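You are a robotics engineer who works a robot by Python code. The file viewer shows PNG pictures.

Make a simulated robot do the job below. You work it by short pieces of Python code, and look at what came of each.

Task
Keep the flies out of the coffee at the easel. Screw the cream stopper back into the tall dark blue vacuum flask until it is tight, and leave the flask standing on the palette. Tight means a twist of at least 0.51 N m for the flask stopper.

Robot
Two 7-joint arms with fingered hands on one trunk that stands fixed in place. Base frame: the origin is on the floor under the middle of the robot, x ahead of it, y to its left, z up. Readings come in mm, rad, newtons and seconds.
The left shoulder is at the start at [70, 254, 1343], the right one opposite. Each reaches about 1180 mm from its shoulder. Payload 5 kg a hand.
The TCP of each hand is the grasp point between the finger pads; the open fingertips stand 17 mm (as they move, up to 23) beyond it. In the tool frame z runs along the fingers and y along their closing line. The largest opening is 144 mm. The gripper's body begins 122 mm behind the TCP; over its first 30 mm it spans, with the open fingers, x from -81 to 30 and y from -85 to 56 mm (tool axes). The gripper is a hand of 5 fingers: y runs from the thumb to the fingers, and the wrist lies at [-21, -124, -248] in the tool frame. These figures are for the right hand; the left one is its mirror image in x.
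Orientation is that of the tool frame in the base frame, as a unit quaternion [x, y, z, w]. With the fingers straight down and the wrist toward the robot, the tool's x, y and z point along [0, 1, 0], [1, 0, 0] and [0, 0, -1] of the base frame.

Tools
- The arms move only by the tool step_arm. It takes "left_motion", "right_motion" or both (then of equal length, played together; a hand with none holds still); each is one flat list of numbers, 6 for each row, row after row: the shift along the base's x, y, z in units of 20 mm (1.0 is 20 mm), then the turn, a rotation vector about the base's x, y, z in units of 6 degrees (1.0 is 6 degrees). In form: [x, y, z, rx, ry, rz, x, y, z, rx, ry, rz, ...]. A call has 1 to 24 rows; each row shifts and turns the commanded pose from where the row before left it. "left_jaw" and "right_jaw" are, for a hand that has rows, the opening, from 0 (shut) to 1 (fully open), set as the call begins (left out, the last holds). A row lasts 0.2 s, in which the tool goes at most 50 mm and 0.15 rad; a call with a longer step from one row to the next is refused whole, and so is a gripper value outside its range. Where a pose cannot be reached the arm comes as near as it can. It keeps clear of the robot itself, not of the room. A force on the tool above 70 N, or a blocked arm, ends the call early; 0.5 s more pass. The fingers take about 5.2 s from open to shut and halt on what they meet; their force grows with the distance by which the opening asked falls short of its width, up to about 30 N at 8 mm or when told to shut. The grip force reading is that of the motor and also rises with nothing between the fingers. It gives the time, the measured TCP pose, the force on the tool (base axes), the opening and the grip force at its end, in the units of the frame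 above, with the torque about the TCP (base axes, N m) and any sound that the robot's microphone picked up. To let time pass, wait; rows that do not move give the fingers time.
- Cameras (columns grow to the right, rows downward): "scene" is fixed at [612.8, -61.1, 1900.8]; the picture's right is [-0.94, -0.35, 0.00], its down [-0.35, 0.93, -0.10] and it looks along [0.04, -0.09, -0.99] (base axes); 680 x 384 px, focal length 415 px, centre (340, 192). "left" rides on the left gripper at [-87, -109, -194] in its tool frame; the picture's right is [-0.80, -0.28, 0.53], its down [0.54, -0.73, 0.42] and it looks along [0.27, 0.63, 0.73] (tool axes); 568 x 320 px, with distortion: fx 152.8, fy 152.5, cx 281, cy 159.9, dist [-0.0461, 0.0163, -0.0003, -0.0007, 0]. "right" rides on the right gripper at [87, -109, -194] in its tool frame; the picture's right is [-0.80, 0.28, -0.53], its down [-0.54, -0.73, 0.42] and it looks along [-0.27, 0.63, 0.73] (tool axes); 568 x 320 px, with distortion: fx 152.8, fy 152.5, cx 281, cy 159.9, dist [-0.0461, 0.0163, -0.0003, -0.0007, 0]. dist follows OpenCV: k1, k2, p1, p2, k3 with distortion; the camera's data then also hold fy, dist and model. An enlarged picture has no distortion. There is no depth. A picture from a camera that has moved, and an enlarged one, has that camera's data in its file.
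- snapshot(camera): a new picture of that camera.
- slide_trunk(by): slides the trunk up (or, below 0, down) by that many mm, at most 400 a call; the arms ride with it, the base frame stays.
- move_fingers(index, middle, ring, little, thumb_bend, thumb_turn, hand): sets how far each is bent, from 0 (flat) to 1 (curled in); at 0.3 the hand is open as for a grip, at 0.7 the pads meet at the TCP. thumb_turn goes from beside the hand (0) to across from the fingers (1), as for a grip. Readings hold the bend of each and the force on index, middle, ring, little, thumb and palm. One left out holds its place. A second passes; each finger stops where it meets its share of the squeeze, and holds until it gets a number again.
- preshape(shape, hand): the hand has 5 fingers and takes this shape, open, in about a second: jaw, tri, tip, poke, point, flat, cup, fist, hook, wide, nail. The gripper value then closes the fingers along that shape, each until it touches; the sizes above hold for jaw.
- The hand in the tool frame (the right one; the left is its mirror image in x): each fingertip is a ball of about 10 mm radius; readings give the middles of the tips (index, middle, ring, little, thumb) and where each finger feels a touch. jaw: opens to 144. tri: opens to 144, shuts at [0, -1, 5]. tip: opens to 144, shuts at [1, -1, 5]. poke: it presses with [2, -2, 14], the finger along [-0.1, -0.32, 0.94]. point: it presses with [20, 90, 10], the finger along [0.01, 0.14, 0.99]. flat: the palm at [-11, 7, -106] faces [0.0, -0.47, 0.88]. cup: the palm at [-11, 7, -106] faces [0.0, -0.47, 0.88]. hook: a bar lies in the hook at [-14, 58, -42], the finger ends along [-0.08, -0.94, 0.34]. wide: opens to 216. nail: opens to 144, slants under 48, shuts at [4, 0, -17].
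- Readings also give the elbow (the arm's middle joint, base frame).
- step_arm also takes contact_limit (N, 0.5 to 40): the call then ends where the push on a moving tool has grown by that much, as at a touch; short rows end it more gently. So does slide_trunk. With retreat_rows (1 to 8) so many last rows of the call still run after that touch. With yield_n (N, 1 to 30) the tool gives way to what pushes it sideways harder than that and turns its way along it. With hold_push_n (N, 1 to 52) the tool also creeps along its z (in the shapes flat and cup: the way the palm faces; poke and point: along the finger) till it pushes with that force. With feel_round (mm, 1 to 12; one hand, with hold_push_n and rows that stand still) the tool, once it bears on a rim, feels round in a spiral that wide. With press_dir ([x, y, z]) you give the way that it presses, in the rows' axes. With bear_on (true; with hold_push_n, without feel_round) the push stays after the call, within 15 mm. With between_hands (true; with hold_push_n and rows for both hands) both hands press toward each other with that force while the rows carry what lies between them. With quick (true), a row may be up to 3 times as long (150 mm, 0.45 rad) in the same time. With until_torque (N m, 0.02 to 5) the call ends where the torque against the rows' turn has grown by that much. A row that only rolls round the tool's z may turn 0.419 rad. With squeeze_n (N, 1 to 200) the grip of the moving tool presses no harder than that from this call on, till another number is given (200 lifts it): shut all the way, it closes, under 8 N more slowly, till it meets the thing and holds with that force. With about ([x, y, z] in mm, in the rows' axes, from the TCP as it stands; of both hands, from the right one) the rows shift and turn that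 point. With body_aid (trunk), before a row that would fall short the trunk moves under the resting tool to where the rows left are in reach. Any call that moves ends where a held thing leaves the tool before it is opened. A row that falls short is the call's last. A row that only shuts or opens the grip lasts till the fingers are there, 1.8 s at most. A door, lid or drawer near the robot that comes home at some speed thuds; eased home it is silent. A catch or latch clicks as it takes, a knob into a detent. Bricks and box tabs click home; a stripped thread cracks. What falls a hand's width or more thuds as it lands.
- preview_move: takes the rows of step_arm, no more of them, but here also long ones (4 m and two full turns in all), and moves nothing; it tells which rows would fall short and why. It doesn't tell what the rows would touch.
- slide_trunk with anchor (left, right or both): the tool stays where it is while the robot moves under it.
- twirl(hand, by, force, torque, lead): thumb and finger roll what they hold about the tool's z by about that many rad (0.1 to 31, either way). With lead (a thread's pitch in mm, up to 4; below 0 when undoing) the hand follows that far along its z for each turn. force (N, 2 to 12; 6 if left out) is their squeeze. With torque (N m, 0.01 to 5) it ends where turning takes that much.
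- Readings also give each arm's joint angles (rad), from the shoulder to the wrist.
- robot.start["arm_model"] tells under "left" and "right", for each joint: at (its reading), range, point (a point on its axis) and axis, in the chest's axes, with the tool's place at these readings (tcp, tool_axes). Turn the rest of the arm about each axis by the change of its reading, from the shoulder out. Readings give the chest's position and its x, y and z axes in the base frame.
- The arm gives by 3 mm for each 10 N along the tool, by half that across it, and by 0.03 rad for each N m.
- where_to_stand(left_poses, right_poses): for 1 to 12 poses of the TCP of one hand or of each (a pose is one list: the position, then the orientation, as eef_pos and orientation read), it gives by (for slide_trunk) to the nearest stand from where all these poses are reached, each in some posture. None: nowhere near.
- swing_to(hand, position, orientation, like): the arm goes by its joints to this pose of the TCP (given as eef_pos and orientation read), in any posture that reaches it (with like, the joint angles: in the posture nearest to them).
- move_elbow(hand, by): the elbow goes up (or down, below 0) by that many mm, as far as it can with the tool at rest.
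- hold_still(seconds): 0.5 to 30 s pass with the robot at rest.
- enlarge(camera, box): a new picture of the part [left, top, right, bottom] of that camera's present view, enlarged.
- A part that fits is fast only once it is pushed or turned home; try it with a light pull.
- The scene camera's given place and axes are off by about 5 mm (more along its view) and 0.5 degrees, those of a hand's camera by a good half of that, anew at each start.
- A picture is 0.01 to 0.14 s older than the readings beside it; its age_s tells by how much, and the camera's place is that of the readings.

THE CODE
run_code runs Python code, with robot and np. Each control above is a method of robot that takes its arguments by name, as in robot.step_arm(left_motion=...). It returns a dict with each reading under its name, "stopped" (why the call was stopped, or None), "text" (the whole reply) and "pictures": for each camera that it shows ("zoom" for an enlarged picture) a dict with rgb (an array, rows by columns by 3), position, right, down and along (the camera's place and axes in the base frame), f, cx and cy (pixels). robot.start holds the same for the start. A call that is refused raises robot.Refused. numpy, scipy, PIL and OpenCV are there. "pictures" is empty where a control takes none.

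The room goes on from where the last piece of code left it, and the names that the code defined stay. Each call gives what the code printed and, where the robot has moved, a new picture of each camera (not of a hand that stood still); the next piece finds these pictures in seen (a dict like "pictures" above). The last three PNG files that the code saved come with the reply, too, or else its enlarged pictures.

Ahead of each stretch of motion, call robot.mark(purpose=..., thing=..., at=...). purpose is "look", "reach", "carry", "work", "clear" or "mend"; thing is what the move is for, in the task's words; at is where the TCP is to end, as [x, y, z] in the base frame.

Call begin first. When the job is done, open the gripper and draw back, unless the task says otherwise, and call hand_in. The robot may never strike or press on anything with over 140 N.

Request:
begin()

```text
The code runs in /workdir/runs/start0.
time: 0.0
left_eef_pos: [839.5, 176.5, 1203.7]
left_orientation: [0.707, 0.707, 0.0, -0.001]
left_force: [-0.3, 0.7, 0.5]
left_moment: [-0.03, -0.01, 0.03]
left_gripper_width: 143.6
left_gripper_force: 0.1
left_shape: jaw
left_bend: [0.3, 0.3, 0.3, 0.3, 0.3, 0.97]
left_finger forces: [0.0, 0.1, 0.0, 0.0, 0.0, 0.0]
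left_fingertips: [[-9.3, 81.3, 6.0], [16.2, 82.0, 5.6], [39.1, 83.2, -0.1], [61.2, 80.0, -26.5], [-0.4, -83.3, 2.7]]
left_joint angles: [0.969, 0.134, -0.246, 1.693, 0.218, -1.967, 0.281]
left_elbow: [471.2, 309.0, 1109.6]
right_eef_pos: [588.3, -453.8, 1145.1]
right_orientation: [0.707, 0.707, -0.001, -0.001]
right_force: [0.7, 0.6, 0.3]
right_moment: [-0.01, -0.01, -0.02]
right_gripper_width: 143.8
right_gripper_force: 0.1
right_shape: jaw
right_bend: [0.3, 0.3, 0.3, 0.3, 0.3, 0.97]
right_finger forces: [0.0, 0.0, 0.1, 0.0, 0.0, 0.0]
right_fingertips: [[8.7, 81.3, 5.1], [-16.5, 82.0, 5.7], [-39.4, 82.4, -0.2], [-62.0, 80.2, -26.1], [0.5, -83.2, 3.2]]
right_joint angles: [0.218, 1.3, 0.07, 2.264, 1.14, -1.45, 0.649]
right_elbow: [130.5, -705.4, 1230.8]
trunk travel left (down, up): [-441.0, 499.0]
chest position: [6.6, -2.5, 1343.5]
chest axes: [[1.0, -0.0004, -0.0052], [0.0004, 1.0, 0.0019], [0.0052, -0.0019, 1.0]]
at 0 s; pictures: scene, right, left
```

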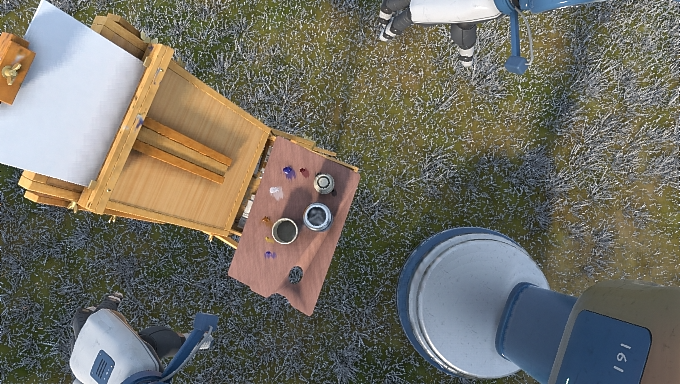

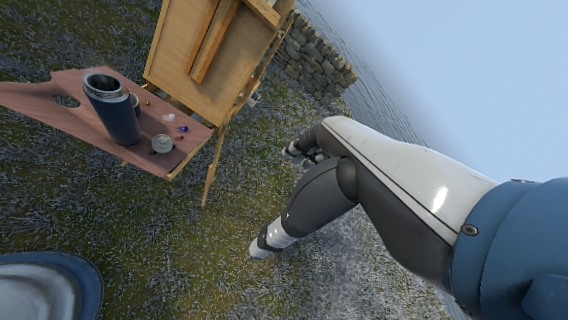

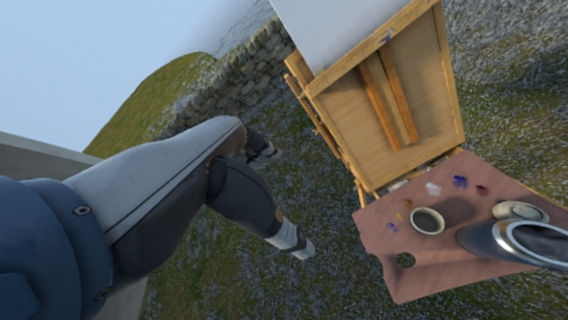

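```python
from PIL import Image
import json
S=robot.start
print(S.keys())
for k,p in S['pictures'].items():
    print(k,{a:(b if a!='rgb' else b.shape) for a,b in p.items()})
print(json.dumps(S['arm_model'],default=lambda o:o.tolist()))
z1=robot.enlarge(camera='scene',box=[255,160,365,260])
z2=robot.enlarge(camera='right',box=[70,60,200,170])
z3=robot.enlarge(camera='left',box=[400,170,568,290])
for z in (z1,z2,z3):
    p=z['pictures']['zoom'];print({a:(b if a!='rgb' else b.shape) for a,b in p.items()})
```

```text
dict_keys(['stopped', 'text', 'time', 'left_eef_pos', 'left_orientation', 'left_force', 'left_moment', 'left_gripper_width', 'left_gripper_force', 'left_shape', 'left_bend', 'left_finger forces', 'left_fingertips', 'left_joint angles', 'left_elbow', 'right_eef_pos', 'right_orientation', 'right_force', 'right_moment', 'right_gripper_width', 'right_gripper_force', 'right_shape', 'right_bend', 'right_finger forces', 'right_fingertips', 'right_joint angles', 'right_elbow', 'trunk travel left (down, up)', 'chest position', 'chest axes', 'pictures', 'arm_model'])
scene {'position': array([ 612.8,  -61.1, 1900.8]), 'right': array([-0.9354, -0.3537,  0.    ]), 'down': array([-0.3519,  0.9306, -0.1007]), 'along': array([ 0.0356, -0.0942, -0.9949]), 'f': 415.3, 'cx': 340.0, 'cy': 192.0, 'age_s': 0.036, 'rgb': (384, 680, 3)}
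right {'position': array([ 480. , -366.9, 1336.9]), 'right': array([ 0.2851, -0.7958,  0.5342]), 'down': array([-0.7271, -0.5428, -0.4205]), 'along': array([ 0.6245, -0.2685, -0.7333]), 'f': 152.8, 'cx': 281.0, 'cy': 159.9, 'fy': 152.5, 'dist': array([-0.0461,  0.0163, -0.0003, -0.0007,  0.    ]), 'model': 'radial', 'age_s': 0.041, 'rgb': (320, 568, 3)}
left {'position': array([ 729.3,   89.2, 1398.2]), 'right': array([-0.2858, -0.7961, -0.5334]), 'down': array([-0.7259,  0.5432, -0.4219]), 'along': array([ 0.6256,  0.2667, -0.7331]), 'f': 152.8, 'cx': 281.0, 'cy': 159.9, 'fy': 152.5, 'dist': array([-0.0461,  0.0163, -0.0003, -0.0007,  0.    ]), 'model': 'radial', 'age_s': 0.033, 'rgb': (320, 568, 3)}
{"left": {"at": [0.96866, 0.13369, -0.24609, 1.69349, 0.21834, -1.96734, 0.2817], "range": [[-1.15192, 2.96706], [-0.40143, 2.56563], [-2.56563, 2.56563], [0.03491, 2.51327], [-2.86234, 2.86234], [-2.00713, 2.00713], [-3.00197, 3.00197]], "point": [[63.0, 174.2, 0.4], [63.0, 256.2, 0.3], [178.1, 274.8, -77.9], [466.8, 309.7, -232.9], [562.4, 278.1, -132.0], [699.7, 203.4, 116.8], [733.2, 203.3, 73.1]], "axis": [[0.0, -1.0, 0.0019], [0.5621, 0.0015, 0.8271], [-0.8197, -0.1322, 0.5573], [-0.03, -0.9618, -0.2723], [-0.4674, 0.2543, -0.8467], [-0.2207, -0.961, -0.1668], [-0.6091, 0.0023, 0.7931]], "slides": [false, false, false, false, false, false, false], "tcp": [826.3, 181.4, -130.3], "tool_axes": [[0.0003, 1.0, -0.0026], [1.0, -0.0003, 0.0092], [0.0092, -0.0026, -1.0]]}, "right": {"at": [0.21782, 1.30097, 0.06946, 2.26282, 1.13953, -1.45107, 0.64839], "range": [[-1.15192, 2.96706], [-0.40143, 2.56563], [-2.56563, 2.56563], [0.03491, 2.51327], [-2.86234, 2.86234], [-2.00713, 2.00713], [-3.00197, 3.00197]], "point": [[63.0, -169.2, 1.1], [63.0, -251.2, 1.2], [71.3, -386.6, -35.0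], [124.3, -703.1, -109.5], [244.2, -646.5, -56.9], [449.8, -469.8, 56.2], [483.3, -469.9, 12.6]], "axis": [[0.0, -1.0, 0.0019], [-0.9752, -0.0004, -0.2212], [0.0589, -0.9643, -0.2581], [-0.2804, -0.2641, 0.9228], [0.7, 0.6016, 0.3849], [0.4794, -0.7953, 0.3711], [0.6091, -0.0029, -0.7931]], "slides": [false, false, false, false, false, false, false], "tcp": [576.3, -449.4, -191.0], "tool_axes": [[-0.0006, 1.0, -0.0041], [1.0, 0.0006, 0.0091], [0.0091, -0.0041, -0.9999]]}}
{'position': array([ 612.8,  -61.1, 1900.8]), 'right': array([-0.9354, -0.3537,  0.    ]), 'down': array([-0.3519,  0.9306, -0.1007]), 'along': array([ 0.0356, -0.0942, -0.9949]), 'f': 1594.6, 'cx': 455.2, 'cy': 122.9, 'age_s': 0.036, 'rgb': (384, 680, 3)}
{'position': array([ 480. , -366.9, 1336.9]), 'right': array([ 0.2851, -0.7958,  0.5342]), 'down': array([-0.7271, -0.5428, -0.4205]), 'along': array([ 0.6245, -0.2685, -0.7333]), 'f': 428.8, 'cx': 702.2, 'cy': 289.6, 'age_s': 0.041, 'rgb': (319, 568, 3)}
{'position': array([ 729.3,   89.2, 1398.2]), 'right': array([-0.2858, -0.7961, -0.5334]), 'down': array([-0.7259,  0.5432, -0.4219]), 'along': array([ 0.6256,  0.2667, -0.7331]), 'f': 390.1, 'cx': -229.1, 'cy': -25.7, 'age_s': 0.033, 'rgb': (319, 568, 3)}
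at 0 s; pictures: 002_zoom.png, 003_zoom.png, 004_zoom.png
```

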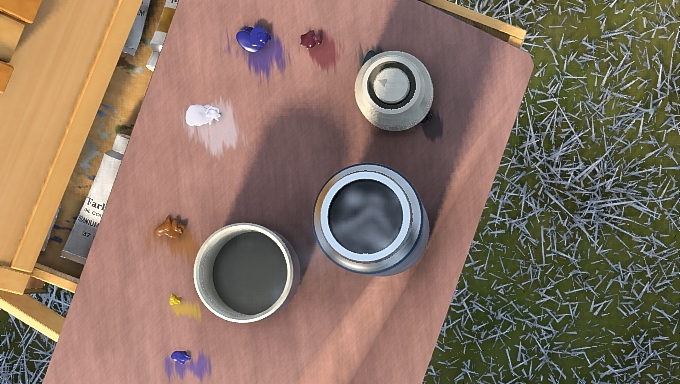

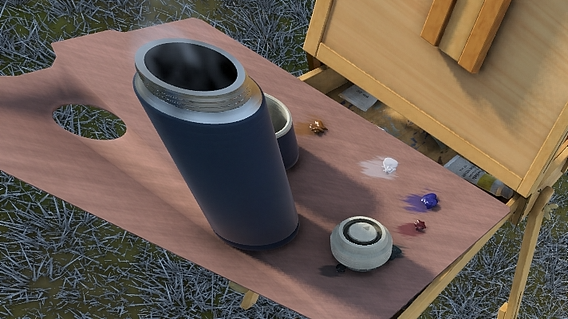

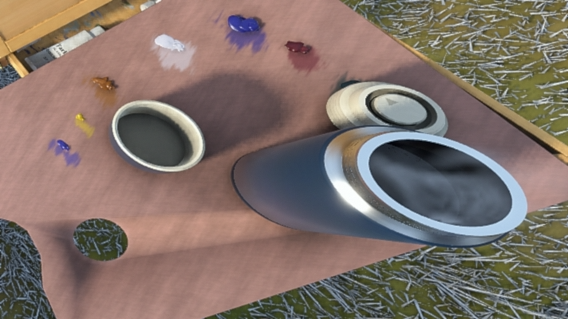

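```python
Z={}
def enl(name,cam,box):
    z=robot.enlarge(camera=cam,box=box)['pictures']['zoom']
    Z[name]=z
    return z
enl('s',"scene",[290,168,350,236])
enl('r_st',"right",[142,128,182,160])
enl('l_st',"left",[484,190,560,232])
for k in Z: print(k,Z[k]['f'],Z[k]['cx'],Z[k]['cy'])
Z['s0']=z1['pictures']['zoom'];Z['r0']=z2['pictures']['zoom'];Z['l0']=z3['pictures']['zoom']
```

```text
s 2345.0 452.9 135.5
r_st 1481.0 1463.1 318.0
l_st 1092.5 -1442.0 -212.3
at 0 s; pictures: 005_zoom.png, 006_zoom.png, 007_zoom.png
```

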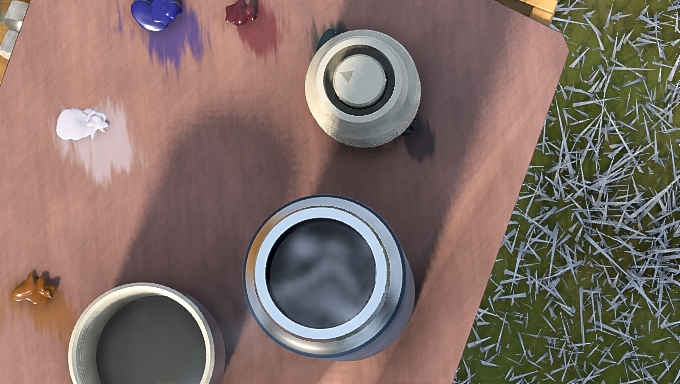

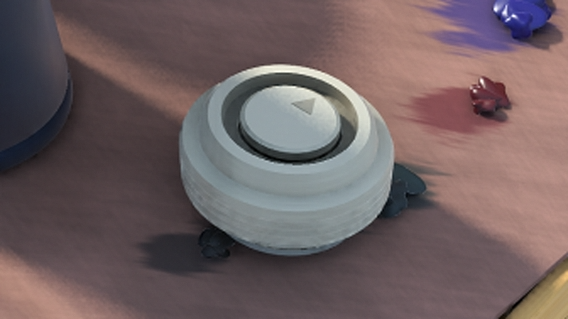

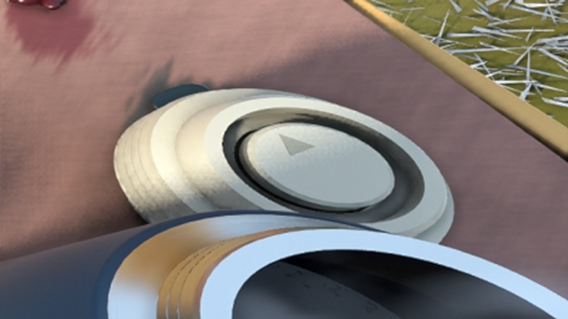

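```python
import cv2
from scipy.spatial.transform import Rotation as Rot
from scipy.optimize import least_squares
def ray(p,u,v):
    fy=p.get('fy',p['f'])
    if 'dist' in p:
        K=np.array([[p['f'],0,p['cx']],[0,fy,p['cy']],[0,0,1]])
        x,y=cv2.undistortPoints(np.array([[[u,v]]],float),K,np.array(p['dist']))[0,0]
    else:
        x=(u-p['cx'])/p['f'];y=(v-p['cy'])/fy
    d=p['right']*x+p['down']*y+p['along']
    return np.array(p['position']),d/np.linalg.norm(d)
def proj(p,X):
    X=np.atleast_2d(X)-p['position']
    c=np.stack([X@p['right'],X@p['down'],X@p['along']],1)
    fy=p.get('fy',p['f'])
    if 'dist' in p:
        K=np.array([[p['f'],0,p['cx']],[0,fy,p['cy']],[0,0,1]])
        return cv2.projectPoints(c,np.zeros(3),np.zeros(3),K,np.array(p['dist']))[0][:,0]
    return np.stack([p['f']*c[:,0]/c[:,2]+p['cx'],fy*c[:,1]/c[:,2]+p['cy']],1)
def tri(obs):
    A=np.zeros((3,3));b=np.zeros(3);R=[]
    for p,u,v in obs:
        o,d=ray(p,u,v);M=np.eye(3)-np.outer(d,d);A+=M;b+=M@o;R.append((o,M))
    X=np.linalg.solve(A,b)
    return X.round(1),[round(float(np.linalg.norm(M@(X-o))),1) for o,M in R]
def onz(p,u,v,z):
    o,d=ray(p,u,v);return o+d*(z-o[2])/d[2]
print('triangle',tri([(Z['s'],347,75),(Z['r_st'],305,104),(Z['l_st'],295,146)]))
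print('button',tri([(Z['s'],359,80),(Z['r_st'],290,117),(Z['l_st'],319,164)]))
print('mouth',tri([(Z['s'],321,272),(Z['r0'],190,68),(Z['l0'],438,183)]))
print('blue',tri([(Z['s0'],253,39),(Z['r0'],429,201),(Z['l0'],243,23)]))
print('red',tri([(Z['s0'],311,40),(Z['r0'],419,226),(Z['l0'],298,47)]))
print('white',tri([(Z['s0'],200,115),(Z['r0'],390,164),(Z['l0'],168,42)]))
print('ochre',tri([(Z['s0'],170,228),(Z['r0'],318,127),(Z['l0'],103,83)]))
```

```text
triangle (array([ 706.8, -171.9,  848. ]), [2.9, 1.2, 1.8])
button (array([ 701. , -171.9,  847.5]), [3.1, 1.2, 2.0])
mouth (array([674.8, -81.7, 996.3]), [2.5, 0.9, 1.8])
blue (array([ 807. , -173.5,  794.8]), [2.7, 1.2, 2.9])
red (array([ 768.7, -187.2,  794.9]), [2.8, 1.0, 2.5])
white (array([ 822. , -110.5,  794.1]), [2.6, 1.1, 1.6])
ochre (array([812.5, -29.8, 793.2]), [2.5, 1.2, 1.4])
at 0 s; pictures: none, as the robot has not moved
```

```python
def circ(c,r,n=90):
    t=np.linspace(0,2*np.pi,n);return np.stack([c[0]+r*np.cos(t),c[1]+r*np.sin(t),np.full(n,c[2])],1)
def fitc(p,pts,z):
    P=np.array([onz(p,u,v,z)[:2] for u,v in pts])
    f=least_squares(lambda x:np.linalg.norm(P-x[:2],axis=1)-x[2],[*P.mean(0),20]);return f.x.round(1),np.abs(f.fun).max().round(2)
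print('mouth outer s',fitc(Z['s'],[(254,272),(388,272),(321,206),(321,339)],996))
print('mouth inner s',fitc(Z['s'],[(266,272),(376,272),(321,217),(321,328)],996))
print('mouth outer r',fitc(Z['r0'],[(135,55),(246,78),(175,37),(208,99)],996))
print('mouth outer l',fitc(Z['l0'],[(356,162),(527,207),(410,131),(480,237)],996))
print('body s',fitc(Z['s'],[(242,276),(405,278),(323,195),(324,358)],970))
print('stopper s',fitc(Z['s'],[(305,87),(421,88),(363,30),(363,146)],830))
print('stopper top s',fitc(Z['s'],[(318,80),(401,80),(359,39),(359,121)],847))
enl('r_fl',"right",[76,66,150,152])
enl('s_st',"scene",[308,170,340,198])
def big(p,s=2,crop=None):
    im=cv2.resize(np.ascontiguousarray(p['rgb']),None,fx=s,fy=s,interpolation=cv2.INTER_CUBIC);return im
Image.fromarray(big(Z['r_fl'])).save('a.png')
Image.fromarray(big(Z['r_st'])).save('b.png')
Image.fromarray(big(Z['s_st'])).save('c.png')
```

```text
mouth outer s (array([674. , -79.2,  25.7]), np.float64(0.11))
mouth inner s (array([674. , -79.2,  21.3]), np.float64(0.09))
mouth outer r (array([676.3, -83.2,  26.2]), np.float64(0.82))
mouth outer l (array([676.4, -83.6,  25.7]), np.float64(0.16))
body s (array([674.3, -78.6,  32.3]), np.float64(0.02))
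stopper s (array([ 697.6, -168.5,   26.8]), np.float64(0.09))
stopper top s (array([ 699. , -169.6,   18.7]), np.float64(0.04))
at 0 s; pictures: a.png, b.png, c.png
```

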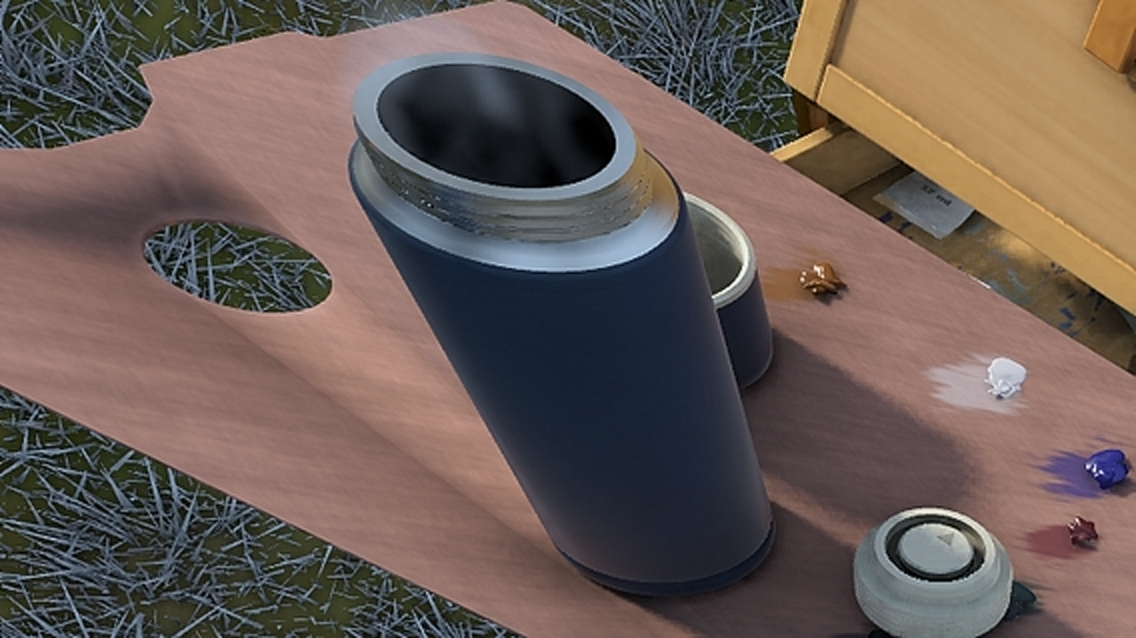

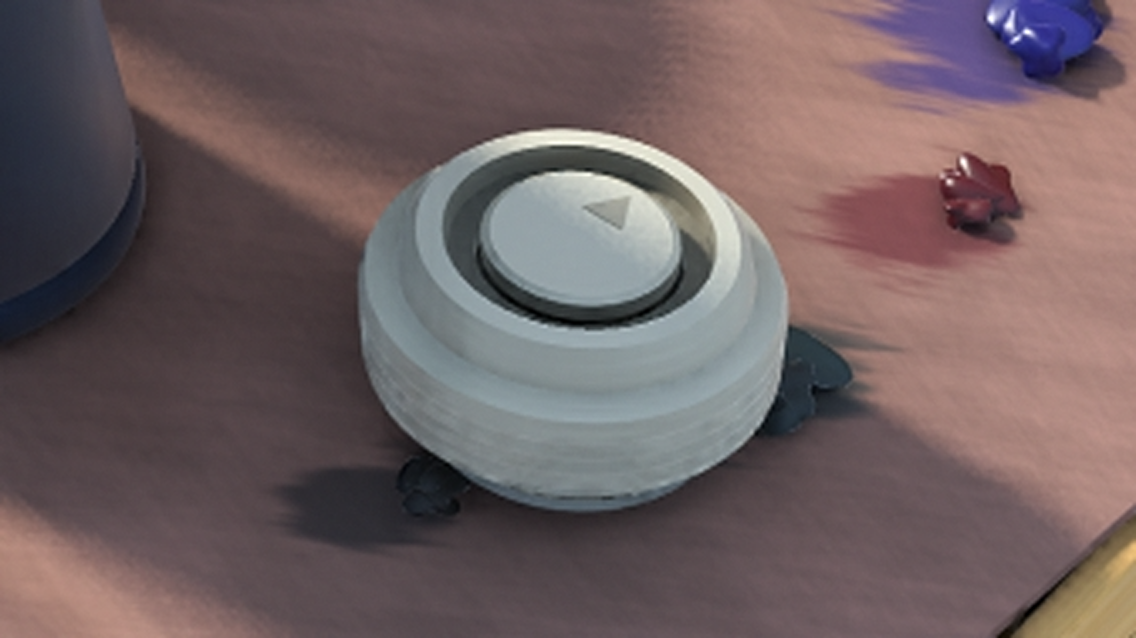

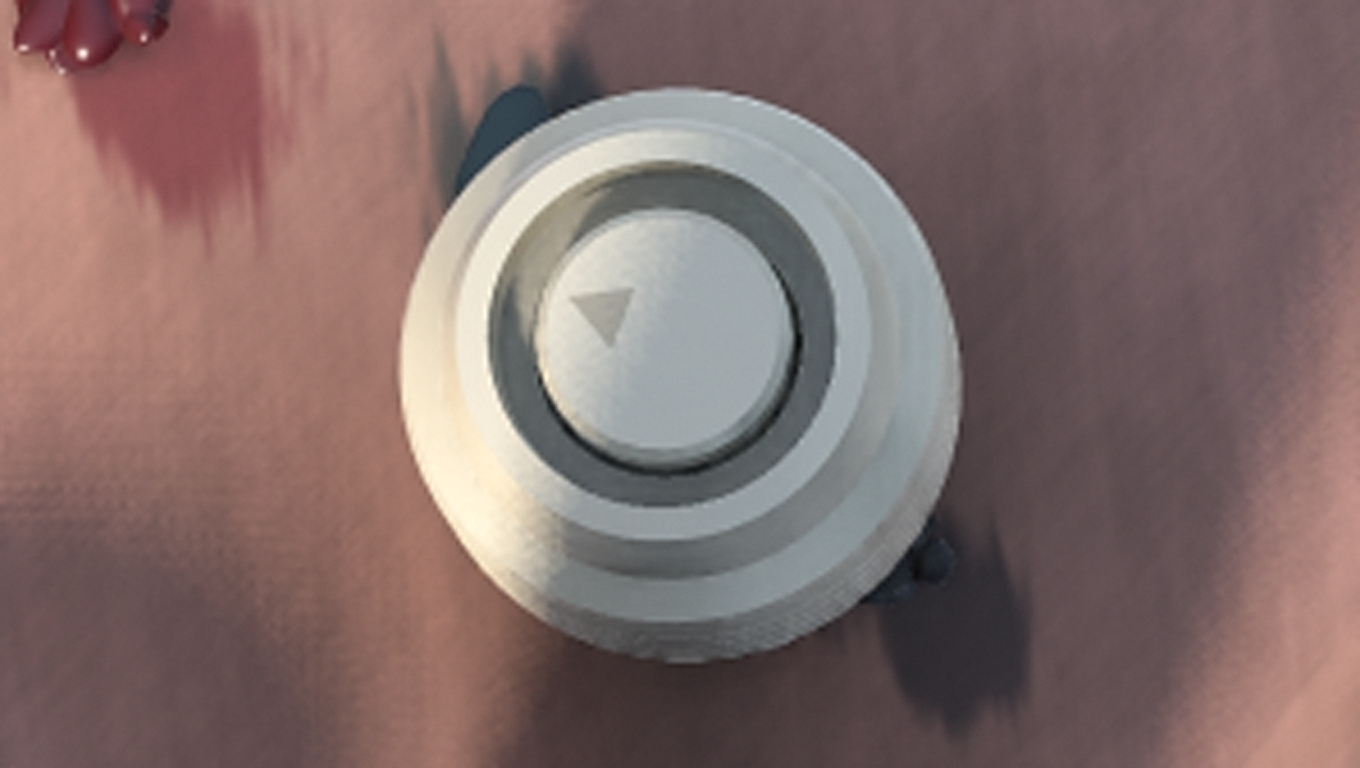

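```python
p=Z['r_st']
h=lambda L:[((u-0.5)/2,(v-0.5)/2) for u,v in L]
top=fitc(p,h([(415,230),(742,240),(570,130),(590,348),(470,312),(700,310)]),847);print(top)
print('l top',fitc(Z['l_st'],[(205,135),(272,96),(447,200),(380,126),(245,195)],847))
cx,cy=top[0][:2]
def fit_rz(p,pts,c,z0):
    f=least_squares(lambda x:[np.linalg.norm(onz(p,u,v,x[1])[:2]-c)-x[0] for u,v in pts],[25,z0]);return f.x.round(1),np.abs(f.fun).max().round(2)
c=np.array([cx,cy])
print('step',fit_rz(p,h([(403,275),(580,391),(755,280),(470,360),(700,355)]),c,840))
print('edge',fit_rz(p,h([(366,285),(580,420),(785,295),(450,385),(720,380)]),c,835))
def z_at_r(p,u,v,c,r,z0):
    return least_squares(lambda x:np.linalg.norm(onz(p,u,v,x[0])[:2]-c)-r,[z0]).x.round(1)
for r in (24,25,26): print('head bottom',r,z_at_r(p,290,248,c,r,800))
for r in (18,19,20,21): print('plug bottom',r,z_at_r(p,290,256,c,r,780))
p=Z['r_fl']
m=fitc(p,h([(353,103),(460,53),(638,160),(540,199),(420,173),(580,85)]),996);print(m)
cm=m[0][:2]
print('shoulder',fit_rz(p,h([(349,165),(560,271),(680,205),(440,245)]),cm,975))
print('neck bottom',fit_rz(p,h([(375,170),(550,240),(655,190),(450,222)]),cm,980))
print('bottom',z_at_r(p,680/2,595/2,cm,32.3,780))
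print('cup',tri([(Z['s0'],243,272),(Z['l0'],158,136)]))
cc=tri([(Z['s0'],243,272),(Z['l0'],158,136)])[0]
print(fitc(Z['s0'],[(193,272),(293,272),(243,223),(243,322)],cc[2]))
sc=S['pictures']['scene']
for nm,uv in dict(a=(359,172),b=(311,315),c=(229,274),d=(277,137)).items(): print(nm,onz(sc,*uv,790).round())
print('easel ledge L',tri([(sc,84,207),(S['pictures']['left'],308,92)]))
print('easel knob',tri([(sc,140,121),(S['pictures']['left'],388,37)]))
```

```text
(array([ 701.5, -173.1,   19. ]), np.float64(0.51))
l top (array([ 702. , -173.8,   19.2]), np.float64(1.12))
step (array([ 21.1, 837.8]), np.float64(0.86))
edge (array([ 25.2, 836.4]), np.float64(0.84))
head bottom 24 [807.8]
head bottom 25 [809.8]
head bottom 26 [811.7]
plug bottom 18 [790.2]
plug bottom 19 [792.2]
plug bottom 20 [794.2]
plug bottom 21 [796.2]
(array([677.1, -82.5,  25. ]), np.float64(0.71))
shoulder (array([ 31.1, 976.7]), np.float64(0.59))
neck bottom (array([ 26.7, 983.2]), np.float64(0.01))
bottom [793.5]
cup (array([743.9, -20.3, 869.2]), [0.5, 0.5])
(array([743.4, -19.9,  32. ]), np.float64(0.23))
a [ 624. -235.  790.]
b [609. 162. 790.]
c [849. 140. 790.]
d [ 866. -246.  790.]
easel ledge L (array([1046.2,   50.1, 1175.6]), [3.4, 3.4])
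easel knob (array([1012.4, -121.8, 1185.6]), [0.0, 0.0])
at 0 s; pictures: none, as the robot has not moved
```

```python
p=Z['r_fl']
for uv in h([(757,255),(735,297),(725,208)]):
    print('cup rim z',z_at_r(p,*uv,np.array([745,-22]),32,865))
print(fitc(Z['l0'],[(111,120),(205,150),(140,101),(175,171)],869),fitc(Z['l0'],[(111,120),(205,150),(140,101),(175,171)],850),fitc(Z['s0'],[(193,272),(293,272),(243,223),(243,322)],850))
R0=Rot.from_matrix(np.array([[0,1,0],[1,0,0],[0,0,-1]]).T)
def Rdown(yaw): return Rot.from_euler('z',yaw,degrees=True)*R0
def Rside(a,pitch=0):
    z=np.array([np.cos(np.radians(a)),np.sin(np.radians(a)),0]);x=np.array([0,0,-1.]);y=np.cross(z,x)
    return Rot.from_matrix(np.array([x,y,z]).T)
AM=S['arm_model']
def fk(hand,q,chest):
    m=AM[hand];R=np.eye(3);t=np.zeros(3);pts=[]
    for i in range(7):
        a=np.array(m['axis'][i]);pt=np.array(m['point'][i]);pts.append(R@pt+t+chest)
        Ri=Rot.from_rotvec(a/np.linalg.norm(a)*(q[i]-m['at'][i])).as_matrix()
        t=t+R@(pt-Ri@pt);R=R@Ri
    return R@np.array(m['tcp'])+t+chest,R@np.array(m['tool_axes']).T,pts
def ik(hand,P,Rt,q0,chest):
    rg=np.array(AM[hand]['range']);Rm=Rt.as_matrix()
    def f(q):
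        p_,R_,_=fk(hand,q,chest)
        return np.r_[(p_-P)/100,Rot.from_matrix(R_@Rm.T).as_rotvec()*3,0.02*(q-q0)]
    s=least_squares(f,np.clip(q0,rg[:,0]+.03,rg[:,1]-.03),bounds=(rg[:,0]+.02,rg[:,1]-.02))
    return s.x,np.linalg.norm(s.fun[:6])
ch=np.array(S['chest position'])
FL=np.array([676.6,-83.0]);ST=np.array([701.5,-173.2])
for dz in (0,150,300):
    c_=ch+[0,0,dz]
    q0,e=ik('right',np.r_[FL,1020],Rdown(15),np.array(S['right_joint angles']),c_)
    for sg in (1,-1):
        q=q0.copy()
        for yaw in range(15,15+sg*260,sg*15):
            q,e=ik('right',np.r_[FL,1020],Rdown(yaw),q,c_)
            if e>0.02: break
            last=(yaw,q.round(2),fk('right',q,c_)[2][3].round())
        print(dz,last)
    for a in (-20,-40,-60):
        q,e=ik('left',np.r_[FL,940],Rside(a),np.array([0.2,0.4,0,1.7,0,0,0]),c_);print('  left',a,q.round(2),round(e,3),fk('left',q,c_)[2][3].round())
```

```text
cup rim z [851.4]
cup rim z [847.4]
cup rim z [862.5]
(array([746.2, -19.6,  31.6]), np.float64(0.64)) (array([746.8, -23.5,  32.7]), np.float64(0.67)) (array([745.8, -19.2,  32.6]), np.float64(0.24))
0 (225, array([ 1.59,  0.27, -1.78,  1.39,  1.85, -1.99, -2.79]), array([ 530., -345., 1350.]))
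0 (-105, array([ 2.  ,  0.06, -2.36,  1.56,  2.03, -1.54,  2.98]), array([ 505., -258., 1521.]))
  left -20 [-0.23 -0.38 -0.47  1.68  1.22  0.69 -0.11] 0.0 [  6.  64. 919.]
  left -40 [-0.29 -0.38 -0.3   1.83 -1.46 -0.14  2.59] 0.007 [-18.  69. 921.]
  left -60 [-0.18 -0.16 -0.27  1.86  0.68 -0.25  0.69] 0.0 [ 24. 167. 885.]
150 (225, array([ 1.28,  0.24, -1.63,  1.27,  1.52, -1.99, -2.85]), array([ 514., -331., 1364.]))
150 (-75, array([ 0.34, -0.33, -0.31,  1.65, -0.93, -1.99,  1.28]), array([ 248.,  -94., 1091.]))
  left -20 [-0.16 -0.38 -0.34  1.3   0.85  0.76  0.39] 0.0 [  36.   68. 1064.]
  left -40 [-0.2  -0.26 -0.29  1.45  0.58  0.35  0.71] 0.0 [  17.  122. 1046.]
  left -60 [-0.05  0.09 -0.53  1.49  0.69  0.21  0.95] 0.0 [  80.  278. 1025.]
300 (225, array([ 1.14,  0.13, -1.73,  1.  ,  1.41, -1.81, -2.98]), array([ 493., -282., 1445.]))
300 (-105, array([ 0.41, -0.34, -0.2 ,  1.2 , -0.81, -1.99,  1.97]), array([ 276.,  -92., 1256.]))
  left -20 [ 0.1  -0.38 -0.23  0.63  0.63  1.06  0.82] 0.001 [ 149.   71. 1219.]
  left -40 [ 0.   -0.22 -0.3   0.88  0.39  0.71  1.05] 0.001 [ 108.  139. 1190.]
  left -60 [ 0.1   0.03 -0.61  0.93  0.37  0.59  1.35] 0.001 [ 148.  246. 1181.]
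at 0 s; pictures: none, as the robot has not moved
```

```python
def row(dp,rv=(0,0,0)): return list(np.array(dp,float)/20)+list(np.degrees(rv)/6)
pr=np.array(S['right_eef_pos']);pl=np.array(S['left_eef_pos'])
base=row(np.r_[FL,1030]-pr)
for sg in (1,-1):
    r=robot.preview_move(right_motion=base+row((0,0,0),(0,0,sg*np.radians(15)))*16);print(sg,r['text'])
for a in (-20,-40,-60):
    rv=(Rside(a)*Rot.from_quat(S['left_orientation']).inv()).as_rotvec()
    pre=np.r_[FL,945]-Rside(a).apply([0,0,110])
    r=robot.preview_move(left_motion=row((pre-pl)/16,rv/16)*16+row(Rside(a).apply([0,0,55]))*2);print(a,np.linalg.norm(rv),r['text'])
print(r.keys())
```

```text
1 every row is in reach
right fingertips at the last pose, as now bent (base frame): [[642.0, -157.0, 1025.0], [620.0, -145.0, 1024.0], [599.0, -135.0, 1030.0], [582.0, -121.0, 1056.0], [716.0, -10.0, 1027.0]]
-1 right hand would fall short: row 10, 11, 12, 13, 14, 15, 16, 17 (row 10: joint 3, 7 at its end (1 is at the shoulder); short by 1.0 mm and 0.244 rad; another posture of the arm reaches the last pose; with body_aid the robot looks for a place from which the rows are in reach)
right fingertips at the last pose, as now bent (base frame): [[626.0, -17.0, 1025.0], [647.0, -3.0, 1024.0], [667.0, 9.0, 1030.0], [687.0, 18.0, 1056.0], [716.0, -154.0, 1027.0]]
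-20 1.9077390605090208 every row is in reach
left fingertips at the last pose, as now bent (base frame): [[708.0, -7.0, 955.0], [709.0, -7.0, 930.0], [704.0, -4.0, 907.0], [678.0, 2.0, 885.0], [650.0, -161.0, 946.0]]
-40 1.7520976199451492 every row is in reach
left fingertips at the last pose, as now bent (base frame): [[731.0, -23.0, 955.0], [732.0, -22.0, 930.0], [729.0, -18.0, 907.0], [707.0, -4.0, 885.0], [624.0, -147.0, 946.0]]
-60 1.6395111542728882 every row is in reach
left fingertips at the last pose, as now bent (base frame): [[747.0, -46.0, 955.0], [749.0, -46.0, 930.0], [747.0, -40.0, 907.0], [731.0, -19.0, 885.0], [604.0, -126.0, 946.0]]
dict_keys(['stopped', 'text', 'every row is in reach', 'left fingertips at the last pose, as now bent (base frame)', 'pictures'])
at 0 s; pictures: scene
```

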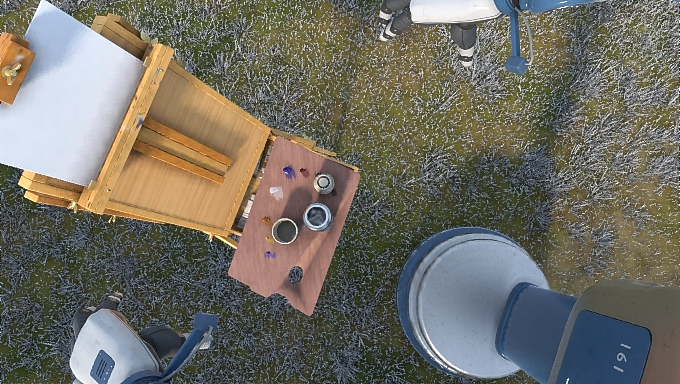

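```python
last=dict(S)
def pose(hand,r=None):
    r=r or last;return np.array(r[hand+'_eef_pos'],float),Rot.from_quat(r[hand+'_orientation'])
def bez(P,t):
    P=[np.array(p,float) for p in P]
    while len(P)>1:P=[a+(b-a)*t for a,b in zip(P[:-1],P[1:])]
    return P[0]
def ease(t,k=0.6): return (1-k)*t+k*(3*t*t-2*t**3)
def path(ctrl,Ra,Rb,n,rw=(0,1),k=0.6):
    rv=(Rb*Ra.inv()).as_rotvec();out=[]
    for i in range(n+1):
        t=i/n;s=ease(np.clip((t-rw[0])/(rw[1]-rw[0]),0,1),k)
        out.append((bez(ctrl,ease(t,k)),Rot.from_rotvec(rv*s)*Ra))
    return out
def rows(ps):
    L=[]
    for (a,Ra),(b,Rb) in zip(ps[:-1],ps[1:]): L+=row(b-a,(Rb*Ra.inv()).as_rotvec())
    return [float(x) for x in L]
def show(r,hands=('left','right')):
    global last
    last={**last,**r}
    print('t',r.get('time'),'stopped',r['stopped'])
    for l in r['text'].split('\n'):
        if (l.startswith('left_') and 'left' not in hands) or (l.startswith('right_') and 'right' not in hands) or l.startswith('chest axes') or l.startswith('time'): continue
        print('  ',l)
RL=Rside(-55);zl=RL.apply([0,0,1]);GL=np.r_[FL,936]
pl,Rl=pose('left');pr,Rr=pose('right')
LP=path([pl,[700,230,1120],GL-zl*230+[0,0,10],GL-zl*85],Rl,RL,20,rw=(0,0.85))
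RP=path([pr,[670,-290,1060],np.r_[ST,990]+[3,-15,0],np.r_[ST,895]],Rr,Rdown(28),20,rw=(0,0.8))
CUP=np.array([746.5,-22.5])
def boxpts(lo,hi):
    g=np.meshgrid(*[np.linspace(a,b,12) for a,b in zip(lo,hi)]);return np.stack([x.ravel() for x in g],1)
def dcyl(P,c,r,top): return np.min(np.hypot(np.maximum(np.linalg.norm(P[:,:2]-c,axis=1)-r,0),np.maximum(P[:,2]-top,0)))
BL=boxpts([-34,-94,-184],[82,103,20]);BR=boxpts([-82,-94,-184],[34,103,23])
for (a,Ra),(b,Rb) in list(zip(LP,RP))[::2]:
    A=a+Ra.apply(BL);B=b+Rb.apply(BR)
    print(a.round(),round(dcyl(A,FL,32,996)),round(dcyl(A,CUP,33,851)),A[:,2].min().round(),A[:,0].max().round(),'|',b.round(),round(dcyl(B,FL,32,996)))
print(robot.preview_move(left_motion=rows(LP),right_motion=rows(RP))['text'])
```

```text
[ 840.  176. 1204.] 277 358 1184.0 943.0 | [ 588. -454. 1145.] 330
[ 816.  184. 1189.] 265 346 1157.0 920.0 | [ 602. -426. 1131.] 296
[ 780.  189. 1163.] 245 327 1115.0 886.0 | [ 620. -388. 1110.] 249
[ 736.  186. 1128.] 219 302 1062.0 844.0 | [ 641. -343. 1084.] 196
[ 691.  172. 1086.] 191 267 1006.0 799.0 | [ 660. -298. 1055.] 143
[ 650.  146. 1042.] 164 221 953.0 757.0 | [ 677. -258. 1024.] 100
[ 621.  112. 1002.] 138 171 910.0 724.0 | [ 689. -225.  993.] 70
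[606.  74. 970.] 113 124 881.0 706.0 | [ 697. -200.  962.] 48
[606.  37. 950.] 86 81 865.0 703.0 | [ 700. -185.  934.] 35
[616.   7. 939.] 56 47 857.0 712.0 | [ 702. -177.  911.] 29
[628. -13. 936.] 33 23 854.0 724.0 | [ 702. -173.  895.] 26
every row is in reach
left fingertips at the last pose, as now bent (base frame): [[695.0, 31.0, 947.0], [696.0, 31.0, 922.0], [694.0, 36.0, 899.0], [676.0, 56.0, 877.0], [560.0, -62.0, 938.0]]
right fingertips at the last pose, as now bent (base frame): [[767.0, -126.0, 890.0], [779.0, -148.0, 889.0], [791.0, -168.0, 895.0], [799.0, -189.0, 921.0], [626.0, -211.0, 892.0]]
at 0 s; pictures: scene
```

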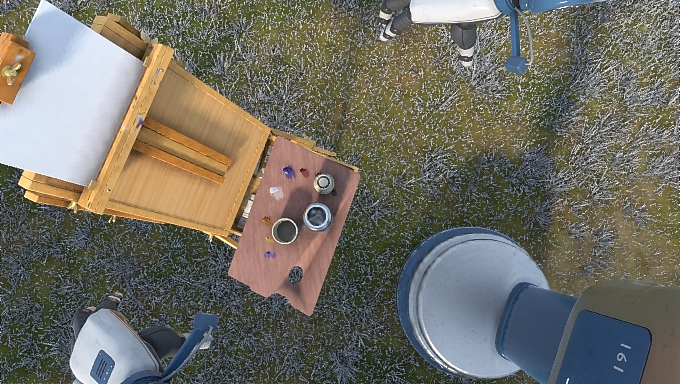

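```python
robot.mark(purpose='reach',thing='cream stopper (right hand), vacuum flask (left hand)',at=[float(ST[0]),float(ST[1]),895.0])
r=robot.preshape(shape='tri',hand='right');print(r['right_fingertips'],r['right_bend'])
r=robot.step_arm(left_motion=rows(LP),right_motion=rows(RP),left_jaw=0.8,right_jaw=0.56);show(r)
```

```text
[[12.0, 80.5, 5.2], [-12.5, 82.5, 6.6], [-36.8, -9.8, -75.3], [-52.3, -13.0, -78.6], [0.5, -83.2, 3.2]] [0.31, 0.3, 0.94, 0.92, 0.31, 0.97]
t 6.0 stopped None
   left_eef_pos: [626.7, -11.5, 936.7]
   left_orientation: [0.327, 0.628, -0.328, 0.626]
   left_force: [0.1, -0.4, 0.1]
   left_moment: [-0.02, 0.04, -0.01]
   left_gripper_width: 117.0
   left_gripper_force: 0.0
   left_shape: jaw
   left_bend: [0.38, 0.38, 0.38, 0.38, 0.37, 0.98]
   left_finger forces: [0.0, 0.0, 0.1, 0.0, 0.0, 0.0]
   left_fingertips: [[-9.7, 67.9, 5.6], [15.6, 68.0, 6.3], [39.1, 69.2, 0.5], [60.6, 69.6, -21.1], [-0.1, -68.8, 4.5]]
   left_joint angles: [-0.305, -0.021, -0.286, 2.011, 0.3, -0.164, 1.169]
   left_elbow: [-39.2, 234.1, 888.2]
   right_eef_pos: [700.6, -172.6, 894.9]
   right_orientation: [0.516, 0.857, 0.001, 0.0]
   right_force: [0.1, -0.4, -0.3]
   right_moment: [0.02, 0.01, 0.01]
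   right_gripper_width: 79.8
   right_gripper_force: 0.1
   right_shape: tri
   right_bend: [0.48, 0.48, 0.95, 0.96, 0.48, 1.0]
   right_finger forces: [0.0, 0.1, 0.0, 0.0, 0.0, 0.0]
   right_fingertips: [[12.1, 50.3, 4.6], [-12.8, 49.6, 4.4], [-34.3, -10.0, -78.7], [-52.4, -11.2, -87.5], [-0.3, -50.9, 4.4]]
   right_joint angles: [0.541, 0.688, -0.684, 1.958, 0.693, -1.258, 0.325]
   right_elbow: [287.4, -537.3, 1035.7]
   left joints allow a turn about the tool's z of: [5.061, 0.0]
   right joints allow a turn about the tool's z of: [1.222, -3.491]
   trunk travel left (down, up): [-441.0, 499.0]
   chest position: [4.7, -1.0, 1343.1]
at 6 s; pictures: scene, right, left
```

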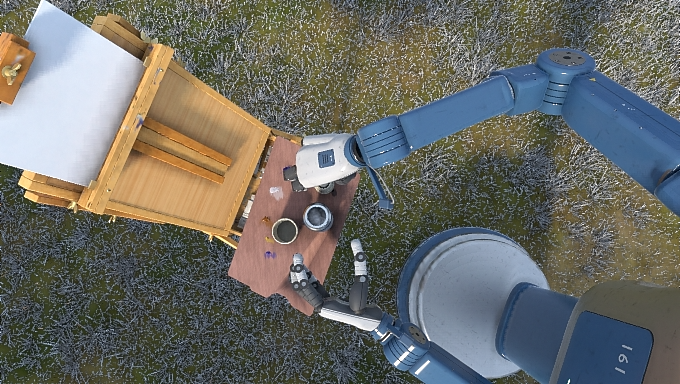

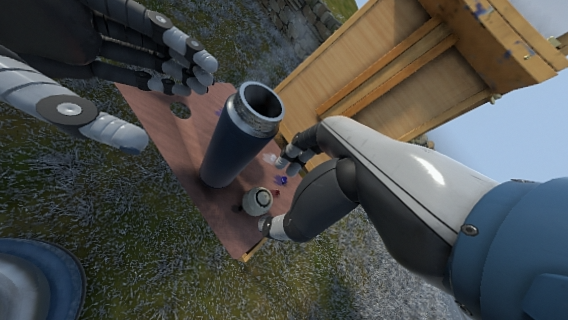

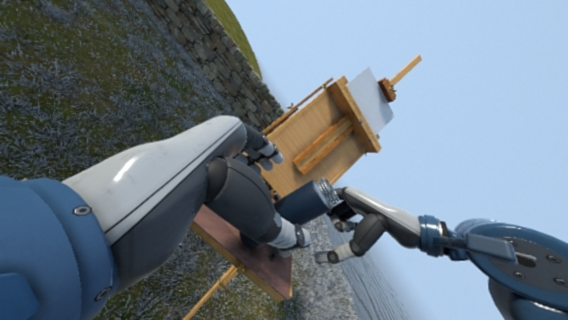

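```python
V1=dict(seen)
enl('r1_st','right',[232,180,284,224]);enl('r1_m','right',[218,76,294,146]);enl('l1','left',[270,170,350,232])
def overlay(p,circles,s=2,pts=()):
    im=big(p,s)
    for c,r,col in circles:
        uv=proj(p,circ(c,r,72))*s+(s-1)/2
        for u,v in uv: cv2.circle(im,(int(round(u)),int(round(v))),1,col,-1)
    for X in pts:
        u,v=proj(p,X)[0]*s+(s-1)/2;cv2.drawMarker(im,(int(u),int(v)),(255,0,255),cv2.MARKER_CROSS,12)
    return im
RED=(255,0,0);GR=(0,255,0);YE=(255,255,0)
stc=[(np.r_[ST,847],19,RED),(np.r_[ST,836],25.3,GR),(np.r_[ST,811],25.3,YE),(np.r_[ST,792],19,RED)]
flc=[(np.r_[FL,996],25.7,RED),(np.r_[FL,996],21.3,GR),(np.r_[FL,977],31.8,YE)]
Image.fromarray(overlay(Z['r1_st'],stc)).save('a.png')
Image.fromarray(overlay(Z['r1_m'],flc)).save('b.png')
Image.fromarray(overlay(Z['l1'],flc)).save('c.png')
```

```text
at 6 s; pictures: a.png, b.png, c.png
```

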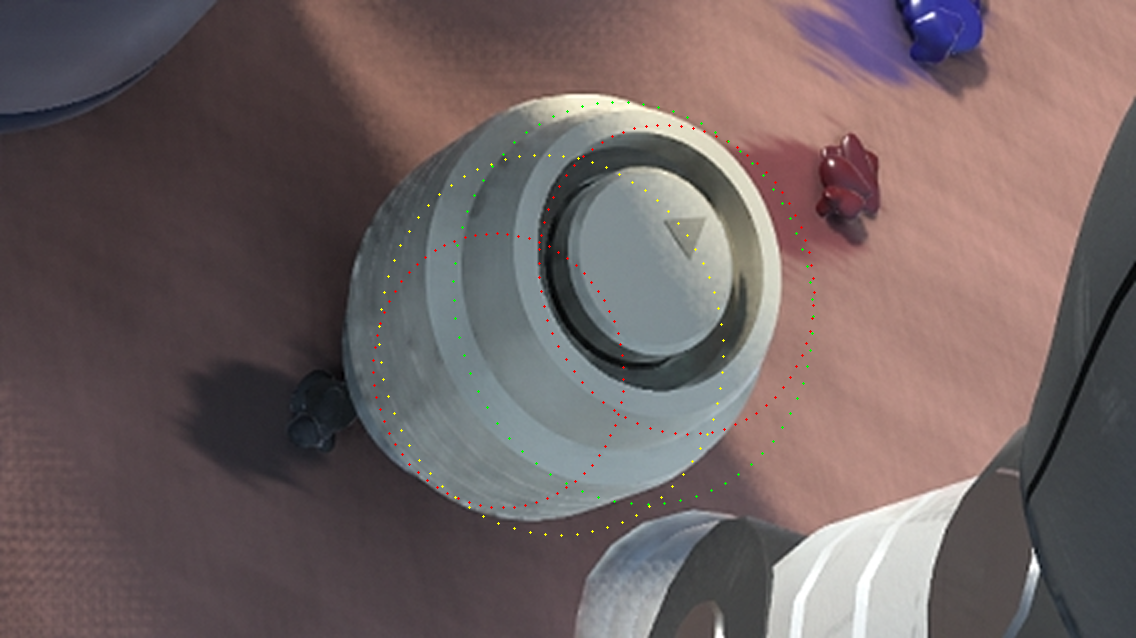

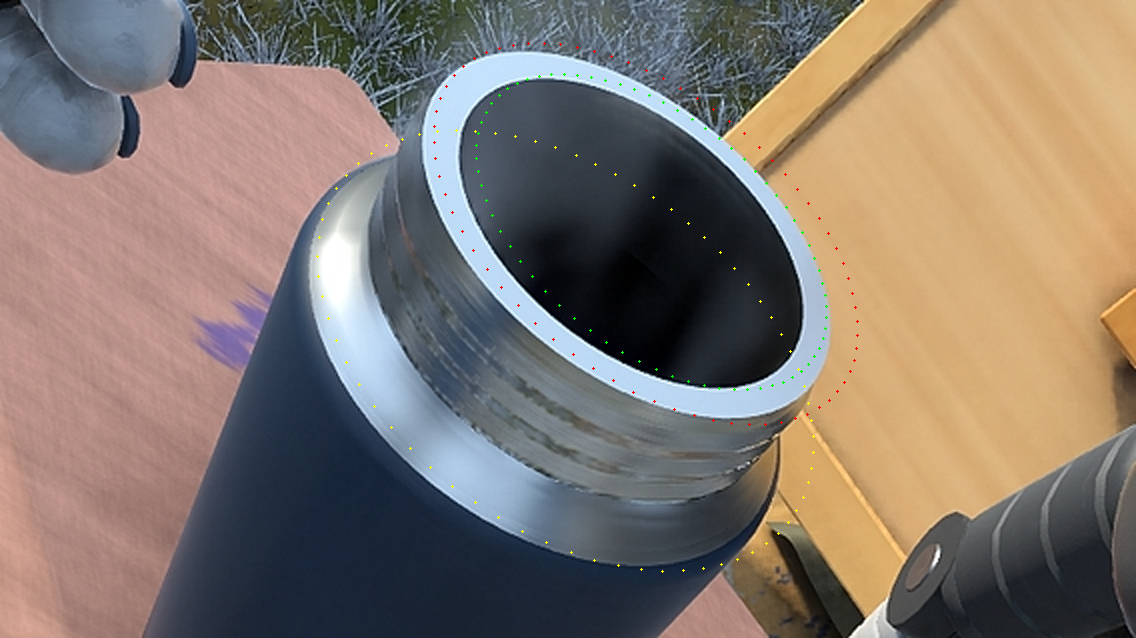

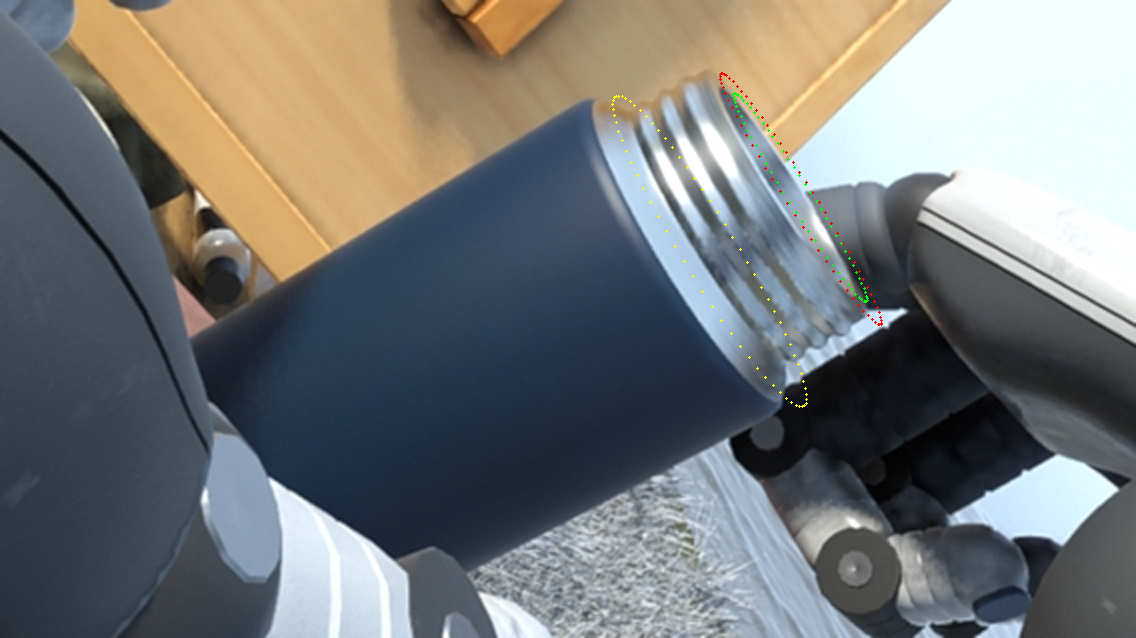

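```python
from scipy.ndimage import map_coordinates,gaussian_filter
def snap(p,pts,sign,w=4,n=60,thr=0.35):
    # pts: rough points on an ellipse; sign +1: brighter outside
    g=gaussian_filter(p['rgb'].astype(float).mean(2),0.8)
    P=np.array(pts,np.float32)
    for it in range(3):
        (cx,cy),(a,b),an=cv2.fitEllipse(P);an=np.radians(an);M=np.array([[np.cos(an),-np.sin(an)],[np.sin(an),np.cos(an)]])
        t=np.linspace(0,2*np.pi,n,endpoint=False)
        E=(M@np.array([a/2*np.cos(t),b/2*np.sin(t)])).T+[cx,cy];N=(M@np.array([b*np.cos(t),a*np.sin(t)])).T;N/=np.linalg.norm(N,axis=1)[:,None]
        s=np.arange(-w,w+.01,.1);Q=[];G=[]
        for e,nn in zip(E,N):
            L=e+s[:,None]*nn;d=np.gradient(map_coordinates(g,[L[:,1],L[:,0]],order=3,mode='nearest'))*sign
            k=d.argmax();Q.append(L[k]);G.append(d[k] if 0<k<len(s)-1 else 0)
        G=np.array(G);P=np.array(Q,np.float32)[G>thr*np.median(G)];w=2
    return P.astype(float)
def ep(p,c,r): return proj(p,circ(c,r,13)[:-1])
C=[] # (cam,pic,name,pts)
C.append(('s',Z['s'],'mi',snap(Z['s'],ep(Z['s'],[674,-79.2,996],21.3),1)))
C.append(('r',Z['r_fl'],'mi',snap(Z['r_fl'],h([(377,103),(460,64),(616,150),(540,187),(430,160),(570,94)]),1)))
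C.append(('l',Z['l0'],'mi',snap(Z['l0'],ep(Z['l0'],[676.4,-83.6,996],21.3),1)))
C.append(('r',Z['r1_m'],'mi',snap(Z['r1_m'],h([(460,155),(550,78),(720,145),(803,305),(720,386),(550,312)]),1)))
C.append(('s',Z['s_st'],'si',snap(Z['s_st'],h([(488,333),(662,161),(835,333),(662,507),(540,211),(784,455)]),1)))
C.append(('r',Z['r_st'],'si',snap(Z['r_st'],h([(443,230),(575,146),(717,240),(585,330),(485,300),(680,178)]),1)))
C.append(('r',Z['r1_st'],'si',snap(Z['r1_st'],h([(538,250),(640,133),(761,275),(660,390),(570,343),(725,175)]),1)))
pp=snap(Z['l_st'],[(222,142),(275,108),(370,133),(425,190),(250,185),(300,209)],1)
C.append(('l',Z['l_st'],'si',pp[pp[:,1]<205]))
PT=[('s',Z['s_st'],'tri',h([(605,311)])[0]),('r',Z['r_st'],'tri',h([(612,211)])[0]),('l',Z['l_st'],'tri',(294,145.5)),('r',Z['r1_st'],'tri',h([(687,233)])[0])]
C.append(('l',Z['l1'],'mo',np.array(h([(712,72),(866,320),(800,176),(770,209)]))))
def corr(p,e):
    B=np.array([p['right'],p['down'],p['along']]).T
    B2=B@Rot.from_rotvec(np.radians(e[3:])).as_matrix()
    q=dict(p);q['position']=p['position']+B@e[:3];q['right'],q['down'],q['along']=B2.T;return q
def circres(p,pts,c,r,nrm=(0,0,1)):
    nrm=np.array(nrm,float);nrm/=np.linalg.norm(nrm)
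    D=p['right']*((pts[:,0:1]-p['cx'])/p['f'])+p['down']*((pts[:,1:2]-p['cy'])/p['f'])+p['along']
    X=p['position']+D*(((c-p['position'])@nrm)/(D@nrm))[:,None]
    d=X-c;rr=np.linalg.norm(d,axis=1);Y=c+d/rr[:,None]*r;T=np.cross(nrm,d/rr[:,None])
    a=proj(p,Y);tt=proj(p,Y+T*.05)-a;tt/=np.linalg.norm(tt,axis=1)[:,None]
    e=pts-a;return e[:,0]*tt[:,1]-e[:,1]*tt[:,0]
def unpack(x): return {'s':x[0:6],'r':x[6:12],'l':x[12:18]},{'mi':(x[18:21],x[21]),'mo':(x[18:21],x[21]*25.7/21.3),'si':(x[22:25],x[25])},{'tri':x[26:29]}
def F(x):
    E,CC,PP=unpack(x);R=[E['s']/[5,5,8,.5,.5,.5],E['r']/[3,3,3,.3,.3,.3],E['l']/[3,3,3,.3,.3,.3]]
    for cam,p,nm,pts in C: R.append(circres(corr(p,E[cam]),pts,*CC[nm])/p['f']/0.0006/np.sqrt(len(pts)/5)*(0.3 if nm=='mo' else 1))
    for cam,p,nm,uv in PT: R.append((proj(corr(p,E[cam]),PP[nm])[0]-uv)/p['f']/0.001)
    return np.concatenate(R)
sol=least_squares(F,np.r_[np.zeros(18),FL,996,21.3,ST,847,16,706,-172,848])
E,CC,PP=unpack(sol.x);print({k:v.round(2) for k,v in E.items()},CC,PP,sol.cost)
print(np.sqrt(np.diag(np.linalg.inv(sol.jac.T@sol.jac))).round(2))
```

```text
{'s': array([ 0.66, -1.97,  2.89,  0.07, -0.22, -0.14]), 'r': array([-0.32,  1.43, -0.25, -0.05,  0.17, -0.09]), 'l': array([ 0.26,  1.11,  1.07,  0.01, -0.47,  0.13])} {'mi': (array([677.95303896, -81.10960394, 991.28561547]), np.float64(21.443788854953183)), 'mo': (array([677.95303896, -81.10960394, 991.28561547]), np.float64(25.873491717009237)), 'si': (array([ 704.46732794, -172.10134856,  837.54385983]), np.float64(16.392621099143916))} {'tri': array([ 710.38167594, -172.14078932,  837.65225468])} 16.721343480764777
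[3.59 3.25 5.23 0.19 0.22 0.41 0.95 0.98 1.65 0.13 0.1  0.07 1.27 1.12
 1.58 0.22 0.18 0.17 1.48 1.18 1.22 0.06 1.69 1.22 1.53 0.06 1.71 1.23
 1.57]
at 6 s; pictures: none, as the robot has not moved
```

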